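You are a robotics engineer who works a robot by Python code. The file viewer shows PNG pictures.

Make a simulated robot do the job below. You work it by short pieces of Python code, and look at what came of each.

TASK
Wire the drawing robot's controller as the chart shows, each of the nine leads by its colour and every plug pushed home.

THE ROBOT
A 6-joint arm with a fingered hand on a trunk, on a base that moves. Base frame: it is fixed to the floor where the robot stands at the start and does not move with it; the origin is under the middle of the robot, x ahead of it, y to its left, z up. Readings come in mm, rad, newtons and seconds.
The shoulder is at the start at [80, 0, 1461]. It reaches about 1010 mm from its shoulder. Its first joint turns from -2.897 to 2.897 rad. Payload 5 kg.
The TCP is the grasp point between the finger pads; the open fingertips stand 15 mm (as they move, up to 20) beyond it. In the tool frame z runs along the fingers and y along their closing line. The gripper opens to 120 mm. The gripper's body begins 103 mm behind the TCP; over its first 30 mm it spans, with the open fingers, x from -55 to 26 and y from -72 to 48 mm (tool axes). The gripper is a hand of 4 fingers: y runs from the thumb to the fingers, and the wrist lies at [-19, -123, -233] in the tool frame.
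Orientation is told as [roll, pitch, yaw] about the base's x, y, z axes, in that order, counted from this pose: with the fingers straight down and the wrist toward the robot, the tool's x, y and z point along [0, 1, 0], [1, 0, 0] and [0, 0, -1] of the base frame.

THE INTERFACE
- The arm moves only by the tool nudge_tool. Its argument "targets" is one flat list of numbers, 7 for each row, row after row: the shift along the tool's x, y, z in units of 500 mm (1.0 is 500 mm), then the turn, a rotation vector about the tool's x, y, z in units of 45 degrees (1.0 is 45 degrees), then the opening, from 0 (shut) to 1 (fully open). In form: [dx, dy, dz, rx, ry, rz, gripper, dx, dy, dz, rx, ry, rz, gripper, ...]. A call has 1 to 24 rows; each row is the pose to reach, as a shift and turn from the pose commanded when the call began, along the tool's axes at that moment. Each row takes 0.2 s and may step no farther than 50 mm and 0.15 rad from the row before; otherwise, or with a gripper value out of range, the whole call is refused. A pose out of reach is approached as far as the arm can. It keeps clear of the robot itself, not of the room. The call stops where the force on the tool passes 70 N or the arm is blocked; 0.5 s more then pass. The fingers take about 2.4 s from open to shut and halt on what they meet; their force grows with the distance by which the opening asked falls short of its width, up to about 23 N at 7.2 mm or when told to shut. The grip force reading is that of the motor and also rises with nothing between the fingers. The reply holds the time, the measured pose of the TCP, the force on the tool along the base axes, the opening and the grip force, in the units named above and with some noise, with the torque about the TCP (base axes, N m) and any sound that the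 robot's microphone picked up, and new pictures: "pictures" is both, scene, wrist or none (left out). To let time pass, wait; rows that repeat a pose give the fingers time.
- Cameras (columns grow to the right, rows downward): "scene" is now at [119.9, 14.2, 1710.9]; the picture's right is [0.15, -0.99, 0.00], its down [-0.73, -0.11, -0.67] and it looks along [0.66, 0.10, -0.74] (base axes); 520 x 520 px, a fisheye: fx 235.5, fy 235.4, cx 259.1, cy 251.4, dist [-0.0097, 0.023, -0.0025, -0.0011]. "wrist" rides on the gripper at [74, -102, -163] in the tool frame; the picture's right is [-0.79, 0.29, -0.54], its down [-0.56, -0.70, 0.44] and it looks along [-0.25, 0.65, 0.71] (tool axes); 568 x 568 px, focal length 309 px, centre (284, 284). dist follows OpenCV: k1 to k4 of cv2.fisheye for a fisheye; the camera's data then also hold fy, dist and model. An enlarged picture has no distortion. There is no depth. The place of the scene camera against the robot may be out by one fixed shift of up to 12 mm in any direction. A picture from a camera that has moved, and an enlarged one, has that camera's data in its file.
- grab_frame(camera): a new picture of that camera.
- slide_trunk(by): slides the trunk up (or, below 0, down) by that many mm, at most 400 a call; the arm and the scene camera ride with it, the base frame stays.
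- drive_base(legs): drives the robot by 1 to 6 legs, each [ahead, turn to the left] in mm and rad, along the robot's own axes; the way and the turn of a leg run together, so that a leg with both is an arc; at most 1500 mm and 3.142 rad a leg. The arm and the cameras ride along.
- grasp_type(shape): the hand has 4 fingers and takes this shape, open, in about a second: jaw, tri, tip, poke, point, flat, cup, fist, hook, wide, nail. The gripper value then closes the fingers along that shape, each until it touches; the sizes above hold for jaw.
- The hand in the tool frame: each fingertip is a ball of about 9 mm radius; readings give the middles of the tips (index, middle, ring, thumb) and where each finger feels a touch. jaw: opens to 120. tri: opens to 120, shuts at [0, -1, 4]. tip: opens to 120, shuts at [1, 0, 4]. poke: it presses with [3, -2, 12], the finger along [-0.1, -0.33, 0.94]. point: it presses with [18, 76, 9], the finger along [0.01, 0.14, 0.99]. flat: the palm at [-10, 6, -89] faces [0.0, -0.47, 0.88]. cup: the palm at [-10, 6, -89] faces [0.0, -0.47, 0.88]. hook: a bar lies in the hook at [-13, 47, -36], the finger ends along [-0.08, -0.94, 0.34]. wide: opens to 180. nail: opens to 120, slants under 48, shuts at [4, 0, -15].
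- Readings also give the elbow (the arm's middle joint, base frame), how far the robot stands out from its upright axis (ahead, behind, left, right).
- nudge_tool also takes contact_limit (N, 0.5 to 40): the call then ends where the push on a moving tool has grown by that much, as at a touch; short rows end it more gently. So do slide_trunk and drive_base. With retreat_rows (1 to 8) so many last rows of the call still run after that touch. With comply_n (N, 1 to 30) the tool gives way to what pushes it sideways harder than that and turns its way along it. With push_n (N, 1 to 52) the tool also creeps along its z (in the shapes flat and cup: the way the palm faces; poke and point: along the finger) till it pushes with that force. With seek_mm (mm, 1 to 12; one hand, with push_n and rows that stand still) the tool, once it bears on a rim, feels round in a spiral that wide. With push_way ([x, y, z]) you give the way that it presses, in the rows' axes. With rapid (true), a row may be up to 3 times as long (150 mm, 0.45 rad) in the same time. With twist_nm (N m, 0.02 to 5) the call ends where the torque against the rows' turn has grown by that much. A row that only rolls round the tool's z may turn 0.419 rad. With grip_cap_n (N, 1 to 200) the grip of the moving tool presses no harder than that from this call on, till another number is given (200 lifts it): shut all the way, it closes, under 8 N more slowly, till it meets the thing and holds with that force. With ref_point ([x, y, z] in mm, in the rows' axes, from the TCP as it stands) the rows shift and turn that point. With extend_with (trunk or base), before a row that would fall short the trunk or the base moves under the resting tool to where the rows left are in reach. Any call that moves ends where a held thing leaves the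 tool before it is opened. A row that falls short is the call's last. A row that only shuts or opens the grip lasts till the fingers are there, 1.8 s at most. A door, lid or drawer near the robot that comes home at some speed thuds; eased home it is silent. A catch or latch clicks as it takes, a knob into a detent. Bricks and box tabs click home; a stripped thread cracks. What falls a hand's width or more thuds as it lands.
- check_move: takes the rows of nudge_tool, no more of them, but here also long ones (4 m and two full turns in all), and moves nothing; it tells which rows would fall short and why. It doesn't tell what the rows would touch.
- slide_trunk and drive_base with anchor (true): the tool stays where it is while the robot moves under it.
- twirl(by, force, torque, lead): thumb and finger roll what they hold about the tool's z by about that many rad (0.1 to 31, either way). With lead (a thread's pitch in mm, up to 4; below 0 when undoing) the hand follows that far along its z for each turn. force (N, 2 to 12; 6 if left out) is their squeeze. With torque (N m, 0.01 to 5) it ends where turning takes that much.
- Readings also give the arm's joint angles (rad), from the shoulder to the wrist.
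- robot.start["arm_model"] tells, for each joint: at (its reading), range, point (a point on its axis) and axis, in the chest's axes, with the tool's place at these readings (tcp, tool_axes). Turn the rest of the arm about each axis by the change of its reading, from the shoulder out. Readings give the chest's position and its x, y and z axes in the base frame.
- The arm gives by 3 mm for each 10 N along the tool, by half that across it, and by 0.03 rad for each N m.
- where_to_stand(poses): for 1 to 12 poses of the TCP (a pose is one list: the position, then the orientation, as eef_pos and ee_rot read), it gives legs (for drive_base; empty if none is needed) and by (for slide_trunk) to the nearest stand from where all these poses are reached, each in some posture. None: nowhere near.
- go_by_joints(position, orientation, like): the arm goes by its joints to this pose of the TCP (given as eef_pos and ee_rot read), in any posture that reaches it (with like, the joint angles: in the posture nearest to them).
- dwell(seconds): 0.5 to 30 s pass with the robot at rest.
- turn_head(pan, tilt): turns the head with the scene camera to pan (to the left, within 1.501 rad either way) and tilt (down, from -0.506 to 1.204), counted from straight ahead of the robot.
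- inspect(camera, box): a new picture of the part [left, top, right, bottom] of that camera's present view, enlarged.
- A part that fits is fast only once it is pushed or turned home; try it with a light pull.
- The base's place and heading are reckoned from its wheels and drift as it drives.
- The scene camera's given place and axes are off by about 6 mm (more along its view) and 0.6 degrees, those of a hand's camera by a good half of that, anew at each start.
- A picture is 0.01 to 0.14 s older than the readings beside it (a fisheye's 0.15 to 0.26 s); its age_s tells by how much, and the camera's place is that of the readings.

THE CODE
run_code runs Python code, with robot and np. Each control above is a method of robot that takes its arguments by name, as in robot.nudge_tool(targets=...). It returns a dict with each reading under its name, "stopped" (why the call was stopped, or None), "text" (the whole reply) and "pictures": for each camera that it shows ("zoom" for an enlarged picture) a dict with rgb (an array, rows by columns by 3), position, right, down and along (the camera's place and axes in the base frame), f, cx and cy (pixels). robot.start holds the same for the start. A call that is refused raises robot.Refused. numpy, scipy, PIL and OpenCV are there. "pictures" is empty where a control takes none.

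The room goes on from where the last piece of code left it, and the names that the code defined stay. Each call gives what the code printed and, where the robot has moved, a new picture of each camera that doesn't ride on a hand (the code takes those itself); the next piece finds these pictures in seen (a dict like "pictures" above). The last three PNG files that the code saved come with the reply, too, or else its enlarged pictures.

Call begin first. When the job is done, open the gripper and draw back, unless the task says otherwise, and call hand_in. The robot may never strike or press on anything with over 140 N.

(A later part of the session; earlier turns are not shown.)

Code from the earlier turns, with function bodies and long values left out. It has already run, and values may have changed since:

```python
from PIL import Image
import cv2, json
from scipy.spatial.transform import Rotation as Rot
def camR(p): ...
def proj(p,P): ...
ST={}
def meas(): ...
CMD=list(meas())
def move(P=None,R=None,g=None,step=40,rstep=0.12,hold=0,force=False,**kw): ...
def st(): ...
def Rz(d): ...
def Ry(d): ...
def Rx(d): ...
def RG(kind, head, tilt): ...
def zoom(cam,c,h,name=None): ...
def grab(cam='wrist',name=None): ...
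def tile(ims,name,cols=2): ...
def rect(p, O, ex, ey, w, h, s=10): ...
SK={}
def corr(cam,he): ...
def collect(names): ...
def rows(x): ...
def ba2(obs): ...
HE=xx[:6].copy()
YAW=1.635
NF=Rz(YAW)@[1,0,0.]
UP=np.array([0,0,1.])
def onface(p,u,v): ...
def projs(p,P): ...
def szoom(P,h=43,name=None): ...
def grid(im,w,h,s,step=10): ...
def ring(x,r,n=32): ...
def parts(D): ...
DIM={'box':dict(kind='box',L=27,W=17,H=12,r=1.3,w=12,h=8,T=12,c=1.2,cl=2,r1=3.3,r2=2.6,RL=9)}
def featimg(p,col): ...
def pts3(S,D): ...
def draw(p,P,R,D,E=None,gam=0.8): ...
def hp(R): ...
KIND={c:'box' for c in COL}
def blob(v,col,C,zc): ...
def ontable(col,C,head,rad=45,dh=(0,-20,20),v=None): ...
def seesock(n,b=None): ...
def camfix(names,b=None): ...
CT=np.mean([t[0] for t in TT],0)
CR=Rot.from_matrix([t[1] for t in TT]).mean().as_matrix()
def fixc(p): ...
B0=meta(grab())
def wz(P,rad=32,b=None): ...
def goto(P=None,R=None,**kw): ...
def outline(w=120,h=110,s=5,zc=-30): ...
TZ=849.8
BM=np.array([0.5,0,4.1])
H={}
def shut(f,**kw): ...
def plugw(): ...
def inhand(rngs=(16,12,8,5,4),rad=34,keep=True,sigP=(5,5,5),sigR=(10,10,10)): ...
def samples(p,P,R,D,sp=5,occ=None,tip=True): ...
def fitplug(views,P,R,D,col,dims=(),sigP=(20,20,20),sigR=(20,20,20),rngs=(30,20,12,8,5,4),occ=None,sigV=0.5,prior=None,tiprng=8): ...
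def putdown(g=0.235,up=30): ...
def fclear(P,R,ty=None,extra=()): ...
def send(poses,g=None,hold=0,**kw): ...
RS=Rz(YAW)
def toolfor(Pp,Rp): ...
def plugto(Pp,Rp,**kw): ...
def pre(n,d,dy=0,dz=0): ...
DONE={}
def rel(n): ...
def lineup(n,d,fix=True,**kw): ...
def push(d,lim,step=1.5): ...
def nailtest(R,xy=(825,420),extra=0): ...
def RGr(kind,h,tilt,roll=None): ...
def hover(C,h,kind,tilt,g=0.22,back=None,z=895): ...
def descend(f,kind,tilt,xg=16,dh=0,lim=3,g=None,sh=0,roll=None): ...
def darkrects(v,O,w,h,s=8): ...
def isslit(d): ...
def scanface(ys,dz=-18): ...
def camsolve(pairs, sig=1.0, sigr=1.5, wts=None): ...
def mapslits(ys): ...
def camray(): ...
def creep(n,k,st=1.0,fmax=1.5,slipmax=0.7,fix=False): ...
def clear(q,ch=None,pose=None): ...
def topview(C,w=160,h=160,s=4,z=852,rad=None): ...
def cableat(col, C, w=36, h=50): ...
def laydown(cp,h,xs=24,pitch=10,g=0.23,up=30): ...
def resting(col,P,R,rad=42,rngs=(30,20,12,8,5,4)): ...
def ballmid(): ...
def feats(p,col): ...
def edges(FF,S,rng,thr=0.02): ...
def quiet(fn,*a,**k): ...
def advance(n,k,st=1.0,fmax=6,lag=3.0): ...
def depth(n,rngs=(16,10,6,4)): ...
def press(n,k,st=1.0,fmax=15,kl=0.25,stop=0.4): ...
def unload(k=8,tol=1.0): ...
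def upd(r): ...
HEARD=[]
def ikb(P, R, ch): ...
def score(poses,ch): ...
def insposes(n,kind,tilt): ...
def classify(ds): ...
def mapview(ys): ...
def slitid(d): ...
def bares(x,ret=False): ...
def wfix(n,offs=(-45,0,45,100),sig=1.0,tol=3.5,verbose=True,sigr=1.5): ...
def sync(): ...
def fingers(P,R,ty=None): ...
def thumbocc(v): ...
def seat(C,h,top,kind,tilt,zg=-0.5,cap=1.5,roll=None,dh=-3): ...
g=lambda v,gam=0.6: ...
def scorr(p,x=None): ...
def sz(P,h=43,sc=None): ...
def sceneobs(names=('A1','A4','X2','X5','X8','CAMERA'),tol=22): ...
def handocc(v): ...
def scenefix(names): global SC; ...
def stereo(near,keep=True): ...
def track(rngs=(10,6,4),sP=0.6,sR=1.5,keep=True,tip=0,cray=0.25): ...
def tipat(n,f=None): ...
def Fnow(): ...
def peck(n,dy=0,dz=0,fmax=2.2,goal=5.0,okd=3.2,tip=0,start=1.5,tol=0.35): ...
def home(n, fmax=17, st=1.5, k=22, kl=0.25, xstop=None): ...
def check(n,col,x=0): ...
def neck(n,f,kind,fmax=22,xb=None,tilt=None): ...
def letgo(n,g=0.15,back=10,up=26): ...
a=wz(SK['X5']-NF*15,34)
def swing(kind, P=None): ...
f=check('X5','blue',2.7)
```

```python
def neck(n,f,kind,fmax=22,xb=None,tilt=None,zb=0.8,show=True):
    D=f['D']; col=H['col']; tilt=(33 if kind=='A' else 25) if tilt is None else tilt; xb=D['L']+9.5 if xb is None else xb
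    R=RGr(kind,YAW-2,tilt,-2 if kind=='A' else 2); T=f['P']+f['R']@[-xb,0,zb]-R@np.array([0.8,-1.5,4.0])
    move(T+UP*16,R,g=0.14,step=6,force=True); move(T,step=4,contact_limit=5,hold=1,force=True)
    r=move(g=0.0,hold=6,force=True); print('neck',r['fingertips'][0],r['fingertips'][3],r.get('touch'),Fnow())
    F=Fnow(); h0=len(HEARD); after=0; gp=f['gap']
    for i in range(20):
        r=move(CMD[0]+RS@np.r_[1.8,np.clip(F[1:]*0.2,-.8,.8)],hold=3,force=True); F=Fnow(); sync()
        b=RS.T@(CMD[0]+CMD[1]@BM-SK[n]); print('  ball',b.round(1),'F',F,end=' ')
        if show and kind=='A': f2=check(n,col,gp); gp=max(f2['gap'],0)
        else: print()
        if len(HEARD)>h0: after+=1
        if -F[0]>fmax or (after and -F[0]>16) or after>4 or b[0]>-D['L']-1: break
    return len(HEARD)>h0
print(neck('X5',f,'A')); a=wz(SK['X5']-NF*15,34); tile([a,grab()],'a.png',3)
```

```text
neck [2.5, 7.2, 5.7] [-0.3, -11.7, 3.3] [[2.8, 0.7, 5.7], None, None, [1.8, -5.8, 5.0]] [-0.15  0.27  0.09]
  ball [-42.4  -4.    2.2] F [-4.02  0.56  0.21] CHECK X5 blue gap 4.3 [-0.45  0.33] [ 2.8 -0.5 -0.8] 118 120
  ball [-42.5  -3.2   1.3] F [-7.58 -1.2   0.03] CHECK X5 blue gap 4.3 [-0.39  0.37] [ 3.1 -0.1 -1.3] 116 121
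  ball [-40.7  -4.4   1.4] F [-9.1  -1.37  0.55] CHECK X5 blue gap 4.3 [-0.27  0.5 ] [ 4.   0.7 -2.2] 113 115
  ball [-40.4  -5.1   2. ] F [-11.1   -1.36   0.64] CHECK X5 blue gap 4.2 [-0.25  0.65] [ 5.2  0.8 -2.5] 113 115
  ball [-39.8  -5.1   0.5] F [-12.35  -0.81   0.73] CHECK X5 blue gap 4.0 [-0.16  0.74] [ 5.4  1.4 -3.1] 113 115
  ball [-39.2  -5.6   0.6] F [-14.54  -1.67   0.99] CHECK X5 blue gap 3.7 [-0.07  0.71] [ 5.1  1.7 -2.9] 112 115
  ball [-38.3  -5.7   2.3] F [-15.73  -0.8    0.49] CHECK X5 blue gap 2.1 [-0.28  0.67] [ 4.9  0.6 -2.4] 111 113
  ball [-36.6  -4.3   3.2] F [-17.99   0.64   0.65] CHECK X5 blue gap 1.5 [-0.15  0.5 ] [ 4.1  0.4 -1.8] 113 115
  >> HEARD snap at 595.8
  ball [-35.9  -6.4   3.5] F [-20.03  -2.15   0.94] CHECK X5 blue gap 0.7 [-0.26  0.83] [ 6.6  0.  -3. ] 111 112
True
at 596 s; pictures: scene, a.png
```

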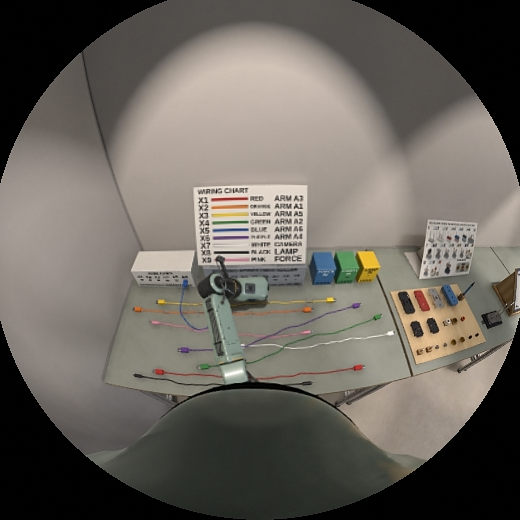

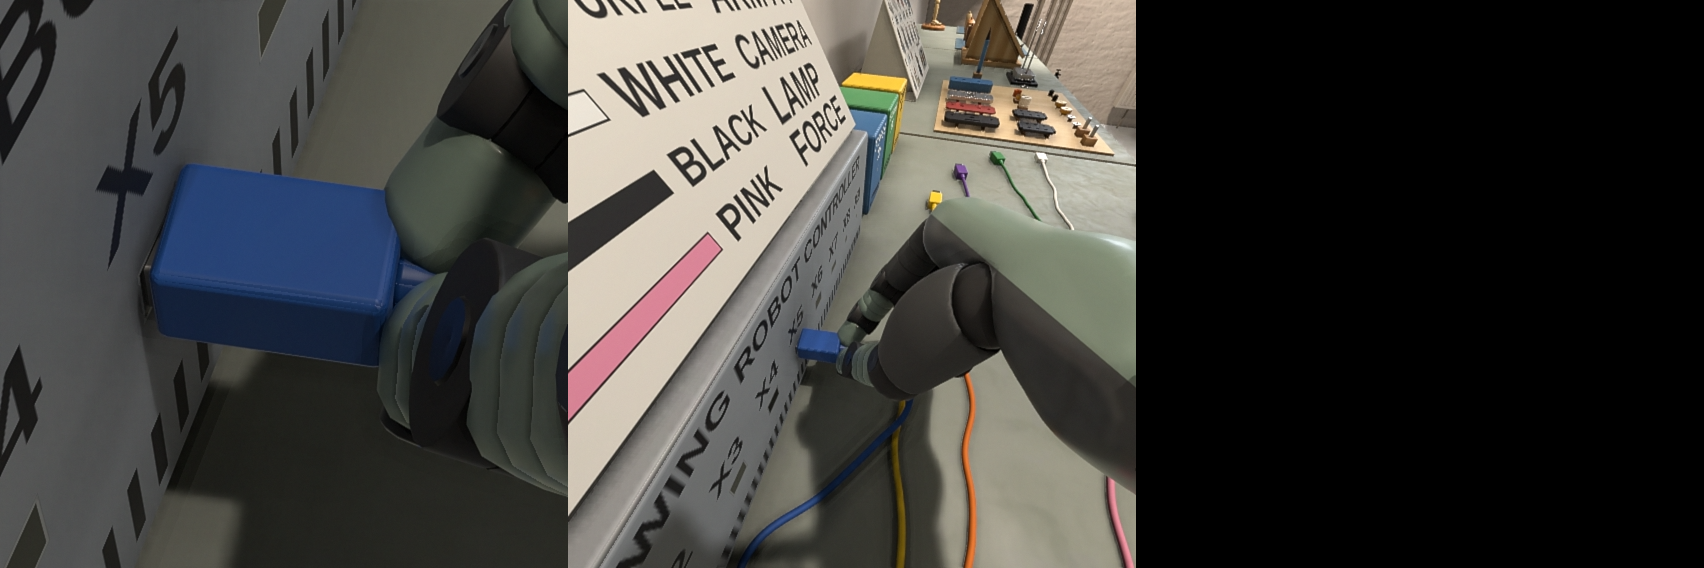

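```python
def pushhome(n,col,gp,fmax=22,fend=16,st=1.8,snapped=False,k=22,kind='A'):
    h0=len(HEARD); D=DIM[KIND[col]]; f=quiet(check,n,col,gp)
    for i in range(k):
        rear=RS.T@(f['P']-f['R'][:,0]*36-SK[n]); F=Fnow()
        lat=np.clip(-rear[1:]*0.6,-1.2,1.2) if f['good']>30 else np.zeros(2)
        dx=st if -F[0]<fend or not snapped else 0.0
        if -F[0]>fmax: dx=0
        r=move(CMD[0]+RS@np.r_[dx,lat],hold=3,force=True); F=Fnow(); sync(); f=quiet(check,n,col,max(f['gap'],0)); snapped=snapped or len(HEARD)>h0
        b=RS.T@(CMD[0]+CMD[1]@BM-SK[n]); print('  gap %.1f'%f['gap'],hp(RS.T@f['R']),'ball',b.round(1),'F',F,f['good'])
        if snapped and -F[0]>fend and (np.abs(hp(RS.T@f['R'])[:2]).max()<1.5 or dx==0 and i>3): break
        if -F[0]>fmax and dx==0 and np.abs(lat).max()<0.4: break
        if b[0]>-D['L']-1: break
    return snapped,f
ok,f=pushhome('X5','blue',0.7,snapped=True,k=7); a=f['im']
letgo('X5'); f=check('X5','blue'); tile([a,f['im'],grab()],'a.png',3)
```

```text
gap 0.7 [ 6.3 -0.1 -2.9] ball [-34.9  -5.7   3.3] F [-20.71  -3.     0.93] 111
  gap 0.7 [ 6.1  0.2 -3. ] ball [-34.9  -5.5   3. ] F [-21.49  -3.22   1.78] 111
  gap 0.5 [ 4.7  0.4 -2.6] ball [-35.1  -4.4   3. ] F [-18.88  -4.65   2.36] 112
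  gap 0.1 [ 2.4  0.1 -2.2] ball [-35.1  -2.9   2.9] F [-21.04  -5.43   3.71] 111
  gap 0.1 [ 2.1  0.3 -2.1] ball [-35.   -2.6   2.9] F [-20.74  -5.34   3.71] 113
unloaded [-0.68, -0.58, 0.48]
CHECK X5 blue gap 0.4 [0.32 0.52] [ 1.2  0.7 -1.6] 133 138
at 613 s; pictures: scene, a.png
```

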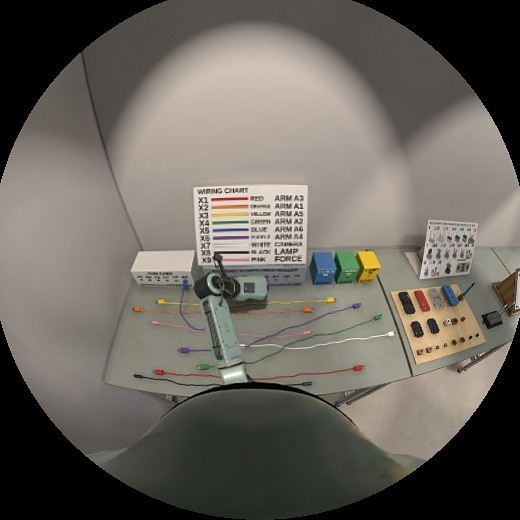

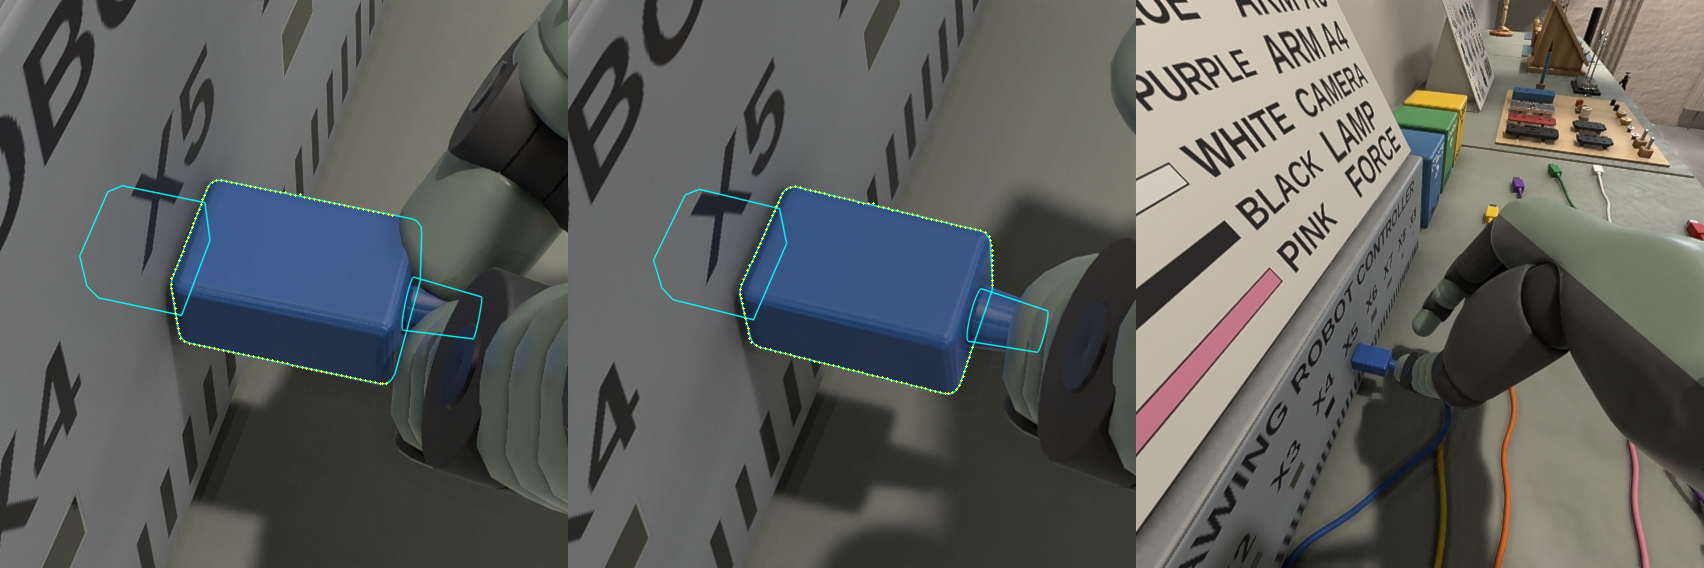

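```python
def pick(col,C,h,kind,tilt,xg=17,near=None,g0=0.22,dh=None,up=32,roll=None,sh=None):
    hover(C,h,kind,tilt,g=g0)
    if near: wfix(near)
    f=ontable(col,C,h)
    assert f['good']>0.6*f['n'] and f['good']>35,'poor fit'
    dh=-3 if dh is None else dh; sh=ballmid()[1]*0.7 if sh is None else sh
    descend(f,kind,tilt,xg=xg,dh=dh,sh=sh,roll=roll if roll is not None else (1.5 if kind=='B' else 0)); shut(f)
    move(CMD[0]+[0,0,up],step=8,hold=2); print('lifted',ST['finger_gap'],ST.get('touch')); f1=inhand(rngs=(24,16,12,8,5,4)); return [f['im'],f1['im']]
move(CMD[0]+[-50,0,50]); move([930,330,965],RG('A',80,20)); hover([935,510],90,'A',20); wfix('A2'); foL=ontable('orange',[935,510],90)
ims=pick('yellow',[985.5,412],90,'A',15,near='A3')
ims+=seat(foL['C'],foL['h'],TZ+14.15,'A',33); tile([foL['im']]+ims,'a.png',3)
```

```text
fix [ 2.   -0.36  0.15] [-1.39 -0.89 -0.4 ] 14 ['A1', 'A2'] res 0.06 0.14
orange centre [940.71 511.76 857.06] hpr [91.8 -0.4  0.4] fit 138 155 0.15 to face 127.8
fix [ 1.59 -0.31 -0.34] [ 1.53  1.   -0.25] 30 ['A1', 'A2', 'A3', 'A4'] res 0.05 0.16
yellow centre [986.12 410.86 856.91] hpr [91.6  0.2  0.5] fit 134 159 0.2 to face 85.3
STOPPED: stopped in row 6: the force on the tool changed by as much a
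ball height 13.4 touch None F [-0.3, -0.4, 0.4]
gap 11.5 gf 23.0 F [-0.6, 0.5, -0.4] tips [9.0, 15.1, 4.2] [1.3, -14.1, 3.4] touch [[7.5, 9.5, 5.1], None, None, [2.9, -7.8, 2.6]]
lifted 12.5 [[2.6, 10.2, 3.3], None, None, [2.8, -7.1, 2.8]]
in hand: hpr [80.2  2.8 14.3] ball in plug [-19.59   1.68   4.14] change [  1.63  -1.54   2.13  13.43  -4.01 -11.05] fit 107 111 0.27
STOPPED: stopped in row 4: the force on the tool changed by as much a
rest 2.1 [0.1, 0.2, 0.9]
in hand: hpr [101.4  -0.3 -15.5] ball in plug [-18.46   1.15   5.04] change [ -0.83   0.02  -0.44 -15.46  -0.84   9.7 ] fit 123 130 0.28
slid 12.8 1.5 [-0.6, 0.2, 1.3]
tight 11.5 22.9 [-0.3, 0.9, 0.9]
in hand: hpr [94.1 -0.2 -3.2] ball in plug [-17.68   0.39  -1.86] change [-2.04  0.81  1.06 -3.16  0.17  2.34] fit 136 152 0.32
11.5 23.1 [0.05 0.16 0.22 0.86 0.29 0.19]
at 641 s; pictures: scene, a.png
```

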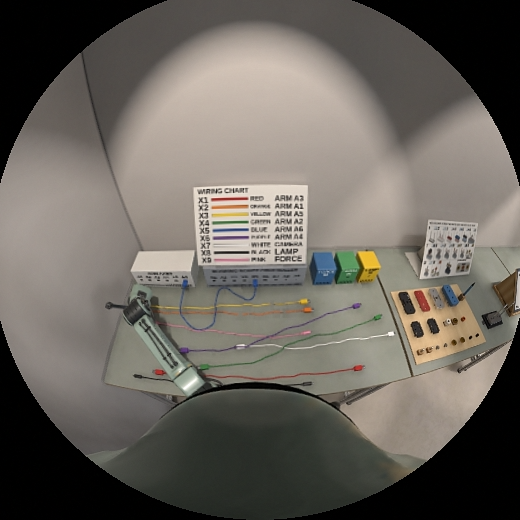

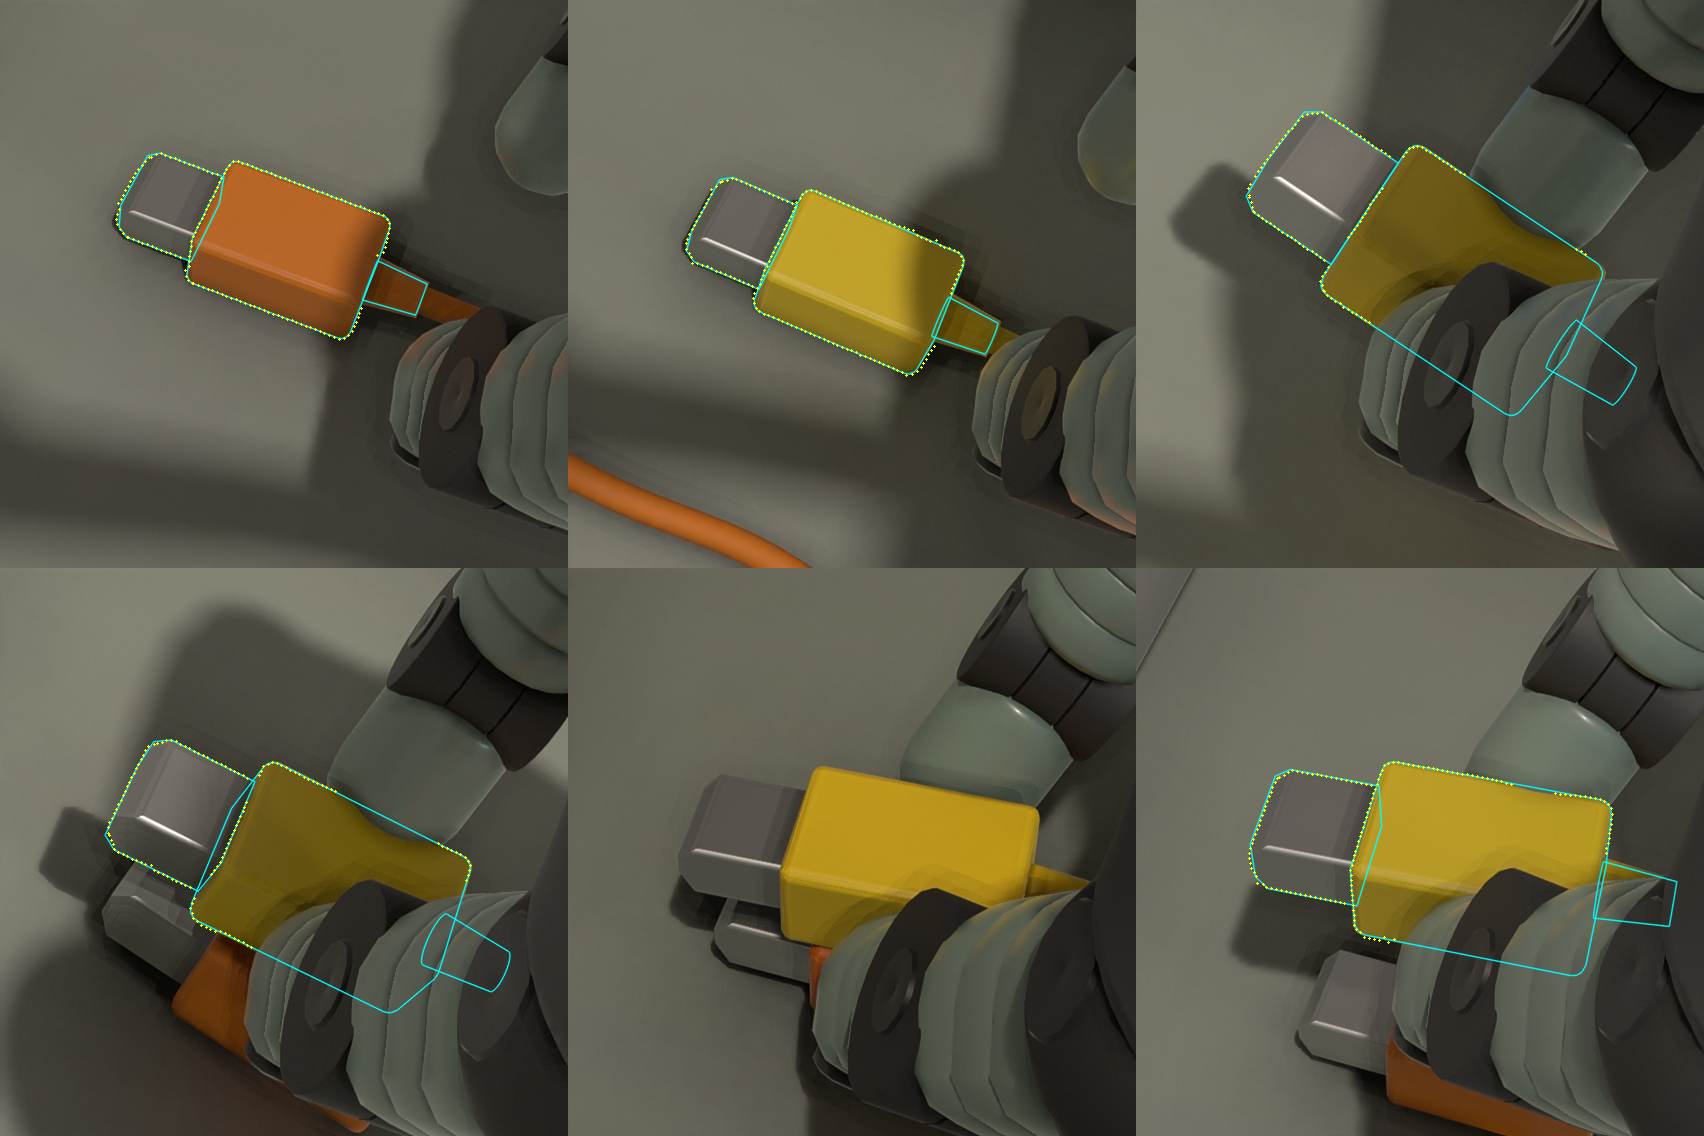

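```python
def sync():
    Pm,Rm=meas(); b=corr(grab(),HE); R2=camR(b)@CR.T
    R=Rot.from_matrix([Rm,R2]).mean().as_matrix(); CMD[:]=[(Pm+b['position']-R@CT)/2+[-0.8+0.003*Pm[1],0.15,0.25],Rz(-0.1)@R]
def shut(f,cap=8,**kw):
    r=move(g=0.0,hold=6,grip_cap_n=cap,**kw); print('gap',r['finger_gap'],'gf',r['gripper_force'],'tips',r['fingertips'][0],r['fingertips'][3],'touch',r.get('touch'))
    H.clear(); H.update(col=f['col'],P=CMD[1].T@(f['P']-CMD[0]),R=CMD[1].T@f['R']); return r
def descend(f,kind,tilt,xg=16,dh=0,lim=3,g=None,sh=0,roll=None,hmax=13.0):
    R=RGr(kind,f['h']+dh,tilt,roll); G=f['P']-f['R'][:,0]*xg; G[2]=TZ+11; T=G-R@BM-R[:,1]*sh
    move(T+[0,0,24],R,g=g,contact_limit=5); r=move(T+[0,0,5],contact_limit=4)
    for i in range(3):
        if r['stopped'] and r.get('touch'): break
        r=move([CMD[0][0],CMD[0][1],T[2]-3.5],contact_limit=lim,step=1.2,hold=1)
        if not r['stopped']: break
    print('ball height',round((CMD[0]+CMD[1]@BM)[2]-TZ,1),'touch',r.get('touch'),'F',r['contact_force']); return r
def peck(n,dy=0,dz=0,fmax=2.2,goal=6.3,okd=3.2,tip=0,start=1.5,tol=0.35,fdeep=6):
    for i in range(4):
        plugto(pre(n,start,dy,dz),RS,step=4,hold=3); wfix(n,verbose=False); f=track(tip=tip); t=tipat(n)
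        if np.hypot(t[1]-dy,t[2]-dz)<tol*1.3 and abs(t[0]+start)<0.9: break
    print('peck',dy,dz,'start',t,hp(RS.T@plugw()[1]))
    for i in range(14):
        move(CMD[0]+NF*1.0,hold=4); F=Fnow(); wfix(n,verbose=False); f=track(keep=False,sP=2,sR=3,rngs=(16,10,6,4)); t=tipat(n,f); c=tipat(n)[0]
        print('   cmd %.1f tip'%c,t,'slip',f['x'][:6].round(1),'F',F,f['good'])
        if -F[0]>(fdeep if min(t[0],c)>okd else fmax) or min(t[0],c)>=goal or c-t[0]>2.5: break
    return min(t[0],c)>okd,f
move(hold=4,grip_cap_n=12)
plugto([975,440,905],Rz(60),step=15,rstep=0.08); plugto([995,380,905],Rz(20),step=15,rstep=0.08); plugto(pre('A5',30),RS,step=12,rstep=0.08,hold=3); sync(); wfix('A5'); f1=inhand(rngs=(16,10,6,4))
plugto(pre('A5',15),RS,step=12,hold=3); wfix('A5'); f1=inhand(rngs=(10,6,4)); print(ST['gripper_force'])
ok,f2=peck('A5'); print(ok); tile([f1['im'],f2['im'],grab()],'a.png',3)
```

```text
fix [-0.18  0.56 -0.2 ] [ 1.77 -0.52  2.33] 32 ['A3', 'A4', 'A5'] res 0.05 0.32
in hand: hpr [1.  1.  3.7] ball in plug [-18.24   1.23  -0.16] change [ 0.54 -0.91 -1.7   3.84 -1.08 -0.83] fit 127 137 0.39
fix [ 0.96  0.28 -0.25] [-0.35 -2.45 -2.77] 32 ['A3', 'A4', 'A5'] res 0.03 0.31
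in hand: hpr [1.6 0.3 0.1] ball in plug [-18.23   1.17  -0.23] change [-0.01  0.06  0.08  0.12 -0.18  0.11] fit 126 135 0.4
11.9
peck 0 0 start [-2.05 -0.01 -0.11] [ 0.1  0.1 -0.2]
   cmd -0.9 tip [-0.88  0.28 -0.2 ] slip [ 0.   0.   0.   0.1 -0.1  0.1] F [0.02 0.05 0.02] 66
   cmd 0.2 tip [0.16 0.43 0.65] slip [-0.   0.   0.   0.1 -0.1  0.1] F [ 0.1  -0.11 -0.17] 65
   cmd 1.2 tip [ 0.75  0.9  -0.8 ] slip [-0.5  0.4 -0.2 -0.6  0.5  1.9] F [ 0.04  0.07 -0.3 ] 72
   cmd 2.2 tip [ 1.65 -0.3   0.36] slip [-0.5 -1.   0.5 -2.1 -0.3  1.6] F [-0.2  -0.06 -0.17] 72
   cmd 3.0 tip [ 2.64 -0.13  0.2 ] slip [-0.3 -1.1  0.6 -1.1 -0.4  1.1] F [-0.54  0.22  0.18] 70
   cmd 3.4 tip [ 2.69 -0.13  0.22] slip [-0.7 -1.1  0.7 -1.4 -0.1  1.1] F [-2.86  0.83 -0.71] 67
False
at 660 s; pictures: scene, a.png
```

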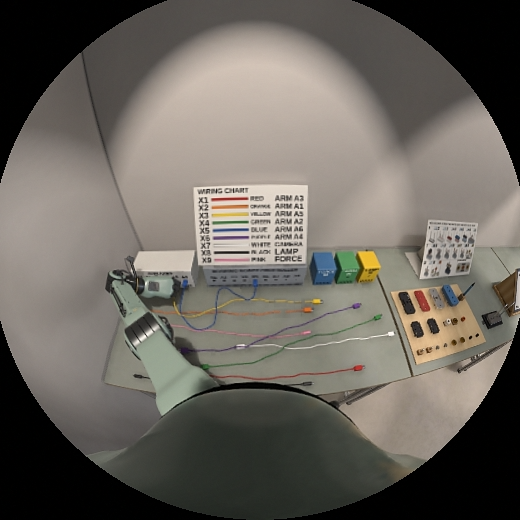

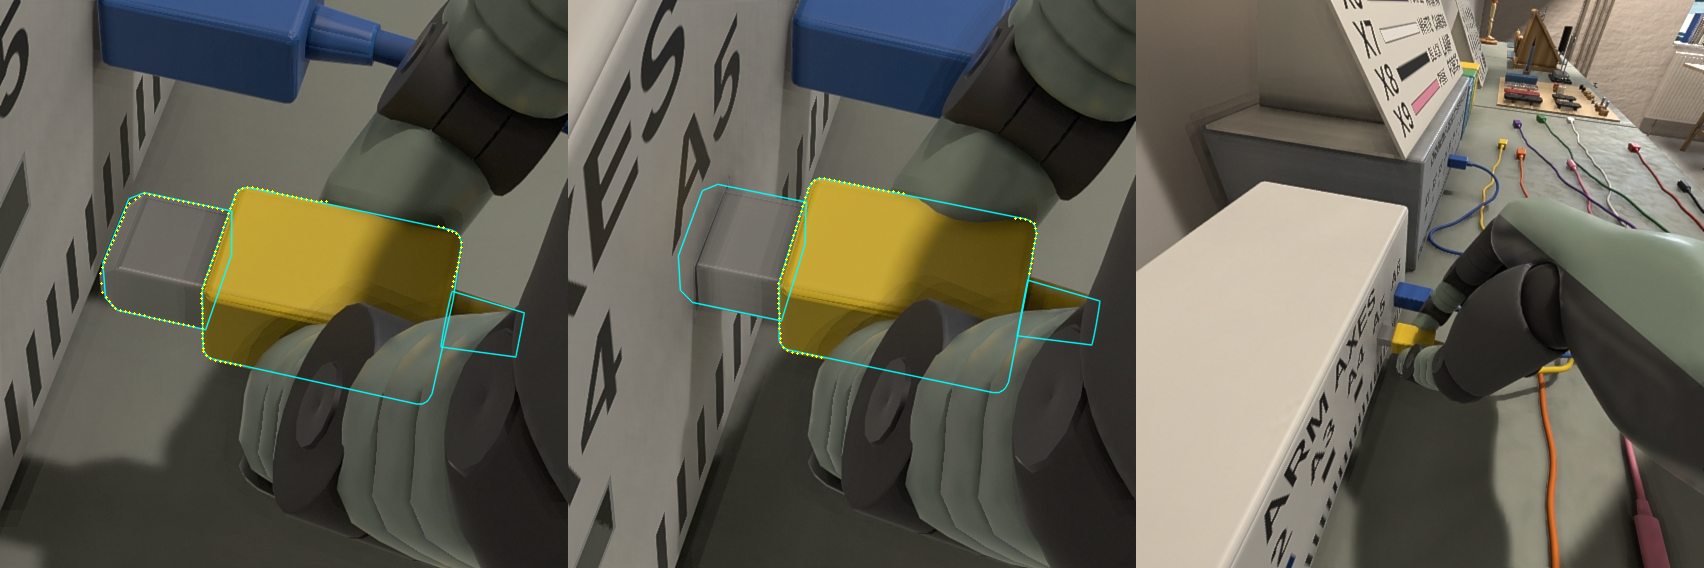

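```python
def deeper(n,goal=6.5,fmax=7,k=12):
    for i in range(k):
        move(CMD[0]+NF*1.0,hold=4,force=True); F=Fnow(); sync(); wfix(n,verbose=False); f=track(sP=2,sR=3,rngs=(16,10,6,4)); t=tipat(n)
        print('   tip',t,hp(RS.T@f['R']),'ball',(f['R'].T@(CMD[0]+CMD[1]@BM-f['P'])).round(1),'F',F,f['good'],[0 if t is None else 1 for t in ST.get('touch',[])])
        if -F[0]>fmax or t[0]>=goal: break
    return f
track(sP=2,sR=3,rngs=(16,10,6,4)); f=deeper('A5'); print(ST.get('touch')); tile([f['im'],grab()],'a.png')
```

```text
tip [ 3.06 -0.01  0.24] [ 1.1  0.4 -1.2] ball [-17.3   2.5  -0.8] F [-4.41  0.34 -0.21] 65 [1, 0, 0, 1]
   tip [ 3.13 -0.06  0.16] [ 1.6  0.1 -1.4] ball [-17.    2.4  -0.9] F [-5.55  0.35 -0.03] 70 [1, 0, 0, 1]
   tip [3.72 0.29 0.62] [ 2.5 -0.6 -1.9] ball [-16.8   2.4  -0.8] F [-6.33  0.89 -0.65] 62 [1, 0, 0, 1]
   tip [4.28 0.21 0.44] [ 1.8 -0.1 -2. ] ball [-16.6   2.4  -0.9] F [-7.46  0.28 -0.61] 69 [1, 0, 0, 1]
[[1.2, 10.7, 4.8], None, None, [1.5, -5.5, 3.1]]
at 665 s; pictures: scene, a.png
```

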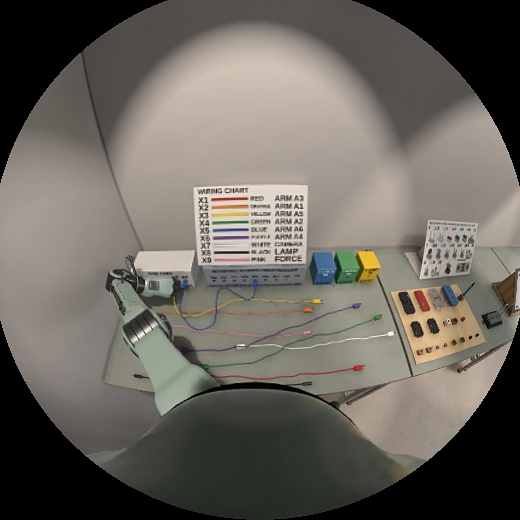

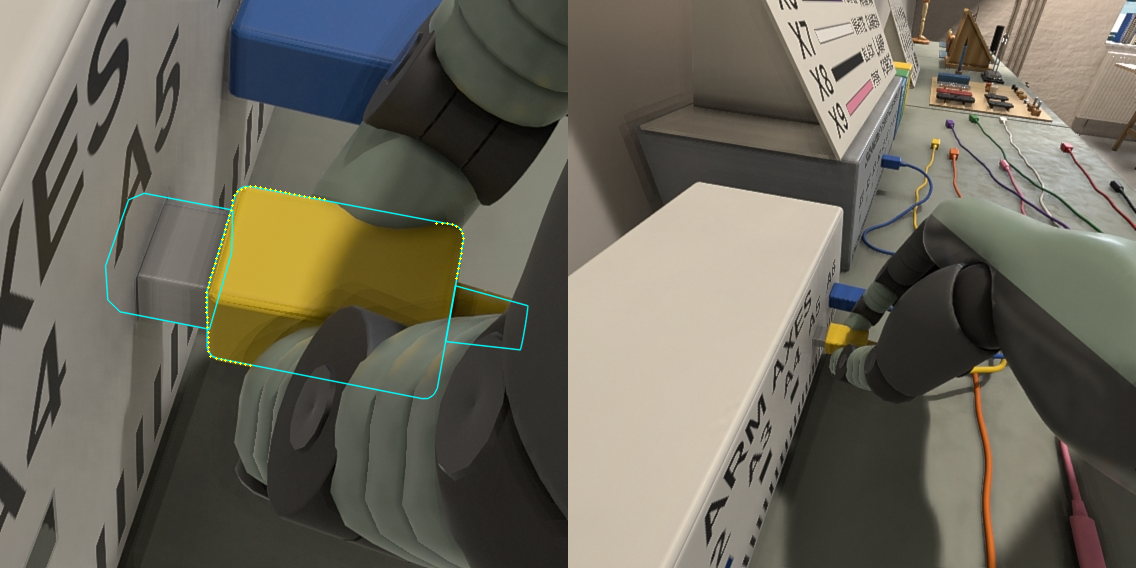

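```python
def pushhome(n,col,gp,fmax=22,fend=16,st=1.8,snapped=False,k=24,xstop=None,gstop=None,gain=0.6):
    h0=len(HEARD); D=DIM[KIND[col]]; f=quiet(check,n,col,gp); xstop=-D['L']-1 if xstop is None else xstop; ns=0
    for i in range(k):
        rear=RS.T@(f['P']-f['R'][:,0]*30-SK[n]); F=Fnow()
        lat=np.clip(-rear[1:]*gain,-1.0,1.0) if f['good']>25 else np.zeros(2)
        lat=np.where((np.abs(F[1:])>3.5)&(lat*F[1:]<0),0,lat)
        dx=st if (-F[0]<fend or not snapped) and -F[0]<fmax else 0.0
        r=move(CMD[0]+RS@np.r_[dx,lat],hold=3,force=True); F=Fnow(); sync(); f=quiet(check,n,col,max(f['gap'],0)); snapped=snapped or len(HEARD)>h0
        b=RS.T@(CMD[0]+CMD[1]@BM-SK[n]); print('  gap %.1f'%f['gap'],hp(RS.T@f['R']),'ball',b.round(1),'F',F,f['good'],[0 if t is None else 1 for t in ST.get('touch',[])])
        ns+=dx==0
        if snapped and -F[0]>fend and (np.abs(hp(RS.T@f['R'])[:2]).max()<2 or ns>1): break
        if ns>2 or b[0]>xstop or (gstop is not None and f['gap']<gstop): break
    return snapped,f
move(hold=4,grip_cap_n=200,force=True)
ok,f=pushhome('A5','yellow',8.4,xstop=-12.5,fmax=20); print(ok); tile([f['im'],grab()],'a.png')
```

```text
gap 5.4 [-5.2 -0.8 -1.6] ball [-21.9   3.2  -0.1] F [-3.26  3.49 -1.32] 53 [1, 0, 0, 1]
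  gap 5.4 [-1.9 -0.2 -1.3] ball [-21.1   2.2  -0. ] F [-6.11  3.73 -0.17] 56 [1, 0, 0, 1]
  gap 5.2 [-0.3  0.1 -1.3] ball [-20.3   1.9  -0.1] F [-7.62  2.63  0.34] 60 [1, 0, 0, 1]
  gap 4.5 [ 3.1  2.1 -0.6] ball [-14.4   0.2   2. ] F [-7.21  1.61  0.22] 56 [1, 0, 0, 1]
  gap 4.6 [3.9 1.8 1. ] ball [-13.6   0.4   1.8] F [-3.27 -0.87  3.88] 57 [1, 0, 0, 1]
  gap 4.6 [4.3 1.9 1. ] ball [-13.2   0.2   2. ] F [-0.81 -0.65  3.41] 57 [1, 0, 0, 1]
  >> out of reach, approached as far as the arm can: row 1 (row 1: the arm is stretched; short by 4.0 mm and 0.0 rad)
  gap 4.6 [4.4 2.  1.1] ball [-13.2   0.1   1.9] F [-2.63 -1.03  3.5 ] 57 [1, 0, 0, 1]
  gap 4.6 [5.6 1.5 1.3] ball [-14.4   0.3   1.6] F [-3.22 -1.74  1.13] 60 [1, 0, 0, 1]
  >> out of reach, approached as far as the arm can: row 1 (row 1: the arm is stretched; short by 4.0 mm and 0.0 rad)
  gap 4.6 [5.7 1.6 1.1] ball [-14.3   0.3   1.7] F [-3.85 -1.79  1.8 ] 60 [1, 0, 0, 1]
  gap 4.5 [6.5 1.4 1.2] ball [-14.    0.2   2.1] F [-4.95 -2.18  0.95] 61 [1, 0, 0, 1]
  >> out of reach, approached as far as the arm can: row 1 (row 1: the arm is stretched; short by 4.0 mm and 0.0 rad)
  gap 4.5 [6.4 1.3 1.2] ball [-14.    0.2   2.1] F [-3.74 -1.29  0.5 ] 64 [1, 0, 0, 1]
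  gap 4.5 [6.7 1.1 1. ] ball [-13.6   0.2   2.2] F [-4.77 -2.41  1.46] 63 [1, 0, 0, 1]
  >> out of reach, approached as far as the arm can: row 1 (row 1: the arm is stretched; short by 3.0 mm and 0.0 rad)
  gap 4.5 [6.8 1.2 0.9] ball [-13.5   0.2   2.2] F [-4.66 -2.07  0.1 ] 62 [1, 0, 0, 1]
  gap 4.5 [6.9 1.  1. ] ball [-13.4   0.2   2.5] F [-4.93 -2.32  1.31] 59 [1, 0, 0, 1]
  >> out of reach, approached as far as the arm can: row 1 (row 1: the arm is stretched; short by 3.0 mm and 0.0 rad)
  gap 4.5 [6.9 1.  0.9] ball [-13.4   0.2   2.6] F [-4.76 -1.97  1.2 ] 60 [1, 0, 0, 1]
  gap 3.5 [6.  1.  0.5] ball [-10.4   0.6   3.5] F [-3.72 -2.01  1.34] 65 [1, 0, 0, 1]
False
at 679 s; pictures: scene, a.png
```

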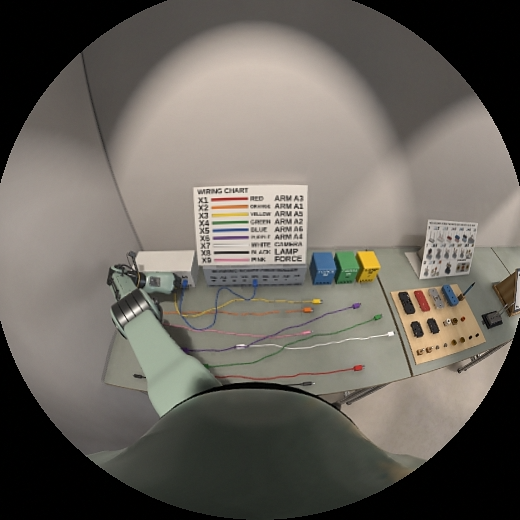

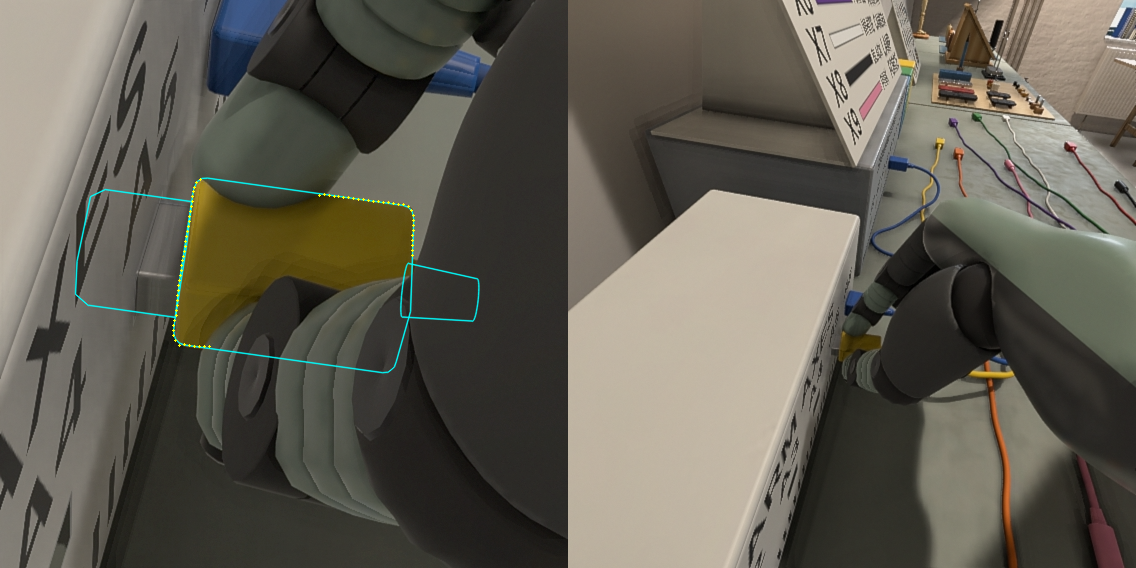

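```python
st(); print(ST['chest position'],ST['trunk travel left (down, up)'])
r=move(g=0.2,hold=4,force=True); print(r['stopped'],Fnow()); sync(); st()
move(CMD[0]-NF*14+UP*6,step=3,hold=2,force=True); sync(); st()
move(CMD[0]-NF*20+UP*18,step=6,hold=2,force=True); sync()
r=upd(robot.slide_trunk(by=-25,anchor=True)); sync(); st(); print(ST['chest position'])
DONE['A5']='yellow'; f=check('A5','yellow',4); tile([f['im'],grab()],'a.png')
```

```text
t 679.2 pos [1060.4  349.7  905.9] dP [ 0.13 -0.36 -0.72] dR [ 0.02 -0.01  0.11] F [-2.7, -2.6, 1.9] gap 10.4 gf 23.0 q [-0.81  1.05  0.2  -0.82 -1.58  2.74]
[379.4, -0.9, 1399.4] [-679.0, 161.0]
None [-0.39 -0.29  0.37]
t 681.6 pos [1060.7  350.1  905.7] dP [ 0.94 -0.38 -0.27] dR [ 0.04 -0.    0.08] F [0.0, -0.6, 0.3] gap 24.6 gf 0.1 q [-0.81  1.05  0.19 -0.82 -1.58  2.74]
t 683.3 pos [1047.3  352.   911.4] dP [-0.06  0.08  0.2 ] dR [-0.13  0.01  0.08] F [0.8, 0.2, 0.4] gap 24.6 gf 0.0 q [-0.82  0.9   0.52 -0.83 -1.71  2.62]
t 686.0 pos [1027.2  351.   929.2] dP [-0.2  -0.04  0.26] dR [-0.08  0.02  0.07] F [0.9, 0.6, 0.1] gap 24.5 gf 0.1 q [-0.84  0.8   0.86 -0.86 -1.88  2.45]
[379.0, -0.2, 1375.4]
CHECK A5 yellow gap 4.8 [-0.03  0.71] [4.7 0.8 0.2] 103 121
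at 686 s; pictures: scene, a.png
```

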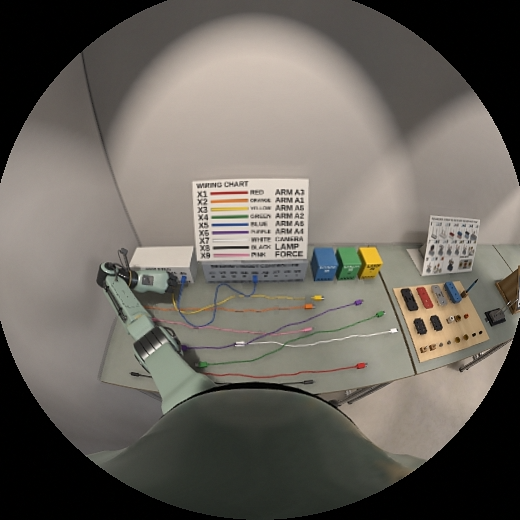

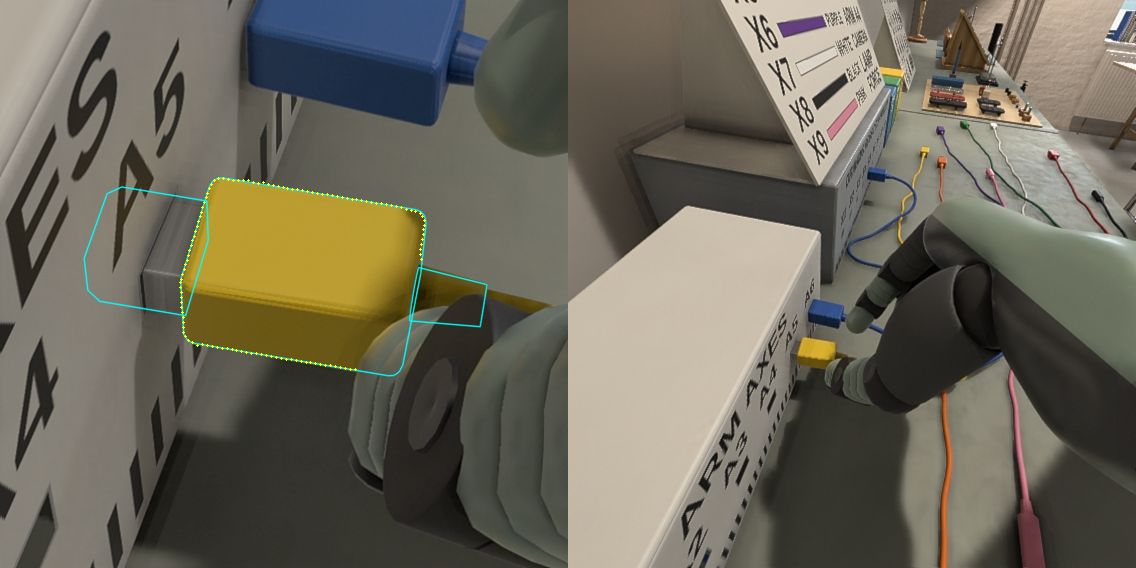

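```python
def neck(n,f,kind,xb=None,tilt=None,zb=0.5,g=0.13,cap=200):
    D=f['D']; tilt=(33 if kind=='A' else 25) if tilt is None else tilt; xb=D['L']+9.0 if xb is None else xb
    R=RGr(kind,YAW-2,tilt,-2 if kind=='A' else 2); T=f['P']+f['R']@[-xb,0,zb]-R@np.array([0.8,-1.8,4.0])
    move(T+UP*16,R,g=g,step=6,force=True,contact_limit=5); move(T,step=4,contact_limit=5,hold=1,force=True)
    r=move(g=0.0,hold=6,force=True,grip_cap_n=cap); print('neck',r['fingertips'][0],r['fingertips'][3],r.get('touch'),Fnow(),r['gripper_force'])
neck('A5',f,'A'); ok,f=pushhome('A5','yellow',4.8,fmax=26); print(ok); a=f['im']
if ok:
    letgo('A5'); f=check('A5','yellow')
tile([a,f['im'],grab()],'a.png',3)
```

```text
neck [2.9, 8.9, 5.7] [-1.1, -11.3, 4.1] [[2.1, 3.1, 5.9], None, None, [-0.1, -3.0, 5.0]] [-0.78  0.5  -0.02] 10.2
  gap 5.4 [ 6.   1.7 -1.1] ball [-41.8  -4.4  -0.2] F [-3.64 -0.41  0.12] 112 [1, 0, 0, 1]
  gap 5.3 [ 5.7  2.4 -1.1] ball [-41.4  -4.2  -0.2] F [-6.2  -1.63  0.61] 114 [1, 0, 0, 1]
  gap 5.3 [ 5.4  2.6 -1.5] ball [-40.8  -3.6  -0.3] F [-10.17  -2.64   0.53] 113 [1, 0, 0, 1]
  gap 5.1 [ 5.1  2.1 -1.1] ball [-40.5  -3.3   0.2] F [-10.56  -3.01   0.33] 114 [1, 0, 0, 1]
  gap 2.9 [ 3.9  1.6 -0.6] ball [-38.3  -2.    0.7] F [-12.96  -3.49   0.49] 114 [1, 0, 0, 1]
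  >> HEARD snap at 696.1
  gap 0.2 [ 2.  -0.1  0.3] ball [-36.   -0.5   2. ] F [-11.27  -3.6    1.03] 111 [1, 0, 0, 1]
  gap 0.2 [ 1.3  0.5 -0.2] ball [-35.8  -0.    1.4] F [-13.64  -3.22   1.52] 113 [1, 0, 0, 1]
  gap 0.2 [ 1.3  0.6 -0.1] ball [-35.6  -0.    1.3] F [-17.68  -2.79   2.35] 112 [1, 0, 0, 1]
True
unloaded [-0.47, -0.54, -0.42]
CHECK A5 yellow gap 0.3 [0.44 0.77] [ 1.8 -1.4  0.7] 124 138
at 706 s; pictures: scene, a.png
```

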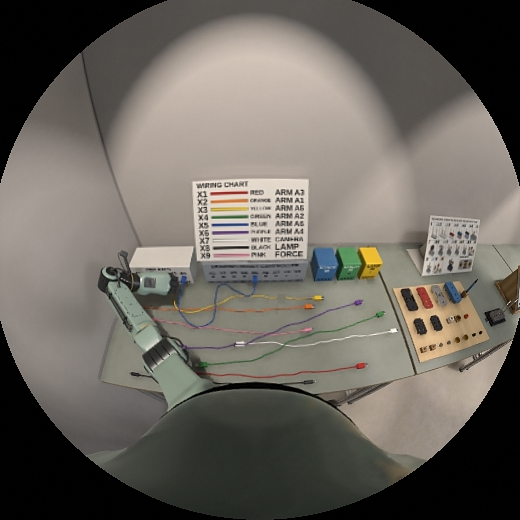

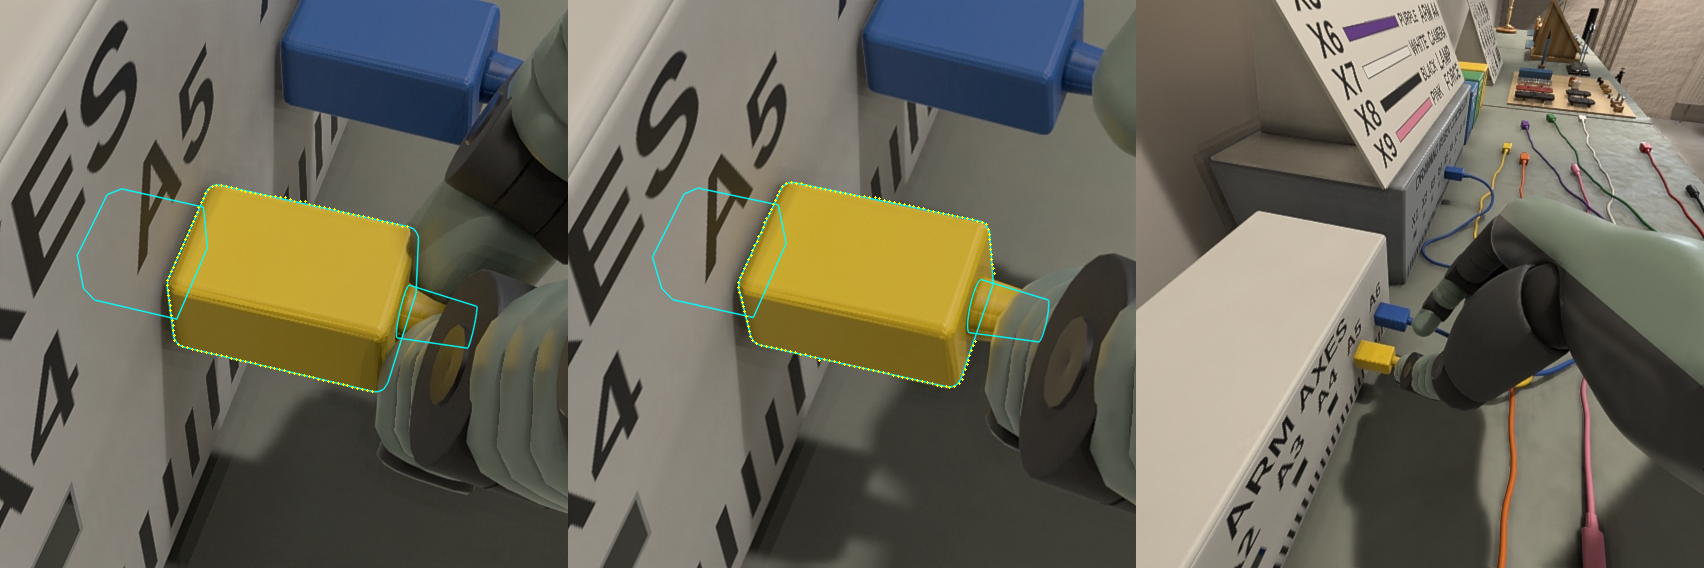

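```python
def overview(name='a.png',x0=620,x1=1120,y0=-570,y1=590,s=1.5):
    sc=grab('scene'); out=None; ys=np.linspace(y0,y1,5); cols=[]
    for a,b in list(zip(ys,ys[1:]))[::-1]:
        rows_=[]
        for c,d in(((x0+x1)/2,x1),(x0,(x0+x1)/2)):
            O=np.array([(c+d)/2,(a+b)/2,853.]); v=sz(O,62,sc); rows_.append(rect(v,O,[0,-1,0],[-1,0,0],b-a,d-c,s))
        cols.append(np.vstack(rows_))
    im=np.hstack(cols); im=(255*(im/255.)**0.8).astype(np.uint8)
    for y in range(-500,600,100): u=int((y1-y)*s); cv2.line(im,(u,0),(u,8),(0,255,255),1); cv2.line(im,(u,im.shape[0]-8),(u,im.shape[0]),(0,255,255),1); cv2.putText(im,str(y),(u-14,22),0,0.45,(0,255,255),1)
    for x in range(700,1101,100):
        u=int((x1-x)*s); cv2.putText(im,str(x),(10,u+4),0,0.45,(0,255,255),1)
        for y in range(-500,600,100): cv2.drawMarker(im,(int((y1-y)*s),u),(0,255,255),cv2.MARKER_CROSS,5,1)
    Image.fromarray(im).save(name); return im
def park():
    move([min(CMD[0][0],980),CMD[0][1],max(CMD[0][2],960)],step=30); move([920,float(np.clip(CMD[0][1],-300,300)),985],RG('A',90,10)); move([760,-640,1000],RG('A',60,15),hold=2); sync()
park(); overview()
```

```text
Traceback (most recent call last):
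  File "code94", line 17, in <module>
    park(); overview()
    ~~~~^^
  File "code94", line 16, in park
    move([min(CMD[0][0],980),CMD[0][1],max(CMD[0][2],960)],step=30); move([920,float(np.clip(CMD[0][1],-300,300)),985],RG('A',90,10)); move([760,-640,1000],RG('A',60,15),hold=2); sync()
    ~~~~^^^^^^^^^^^^^^^^^^^^^^^^^^^^^^^^^^^^^^^^^^^^^^^^^^^^^^^^^^^
  File "code7", line 73, in move
    if c['margin']<0.02 or c['clear'][0]<0 or c['err']>2e-3 or c['jump']>0.8: raise Exception('path: %s'%c)
                                                                              ^^^^^^^^^^^^^^^^^^^^^^^^^^^^^
Exception: path: {'q': array([-0.9 ,  0.64,  1.25, -0.93, -2.  ,  2.3 ]), 'margin': 0.01, 'clear': (51, 'wall', 'L3'), 'jump': np.float64(0.12), 'err': np.float64(0.0)}
at 706 s; pictures: none, as the robot has not moved
```

```python
def away():
    # leave a socket or a low pose for the neutral pose over the table
    h=1 if CMD[1][1,1]>0.3 else -1 if CMD[1][1,1]<-0.3 else 0
    move([min(CMD[0][0]-15,1010),CMD[0][1]-(15 if CMD[0][1]>300 else 0),max(CMD[0][2]+10,945)],Rz(-20*h)@CMD[1],step=20)
    move([930,float(np.clip(CMD[0][1],-300,300)),975],RG('A',90,5))
def park():
    away(); move([780,-640,990],RG('A',60,20),hold=2); sync()
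park(); overview()
```

```text
at 715 s; pictures: scene, a.png
```

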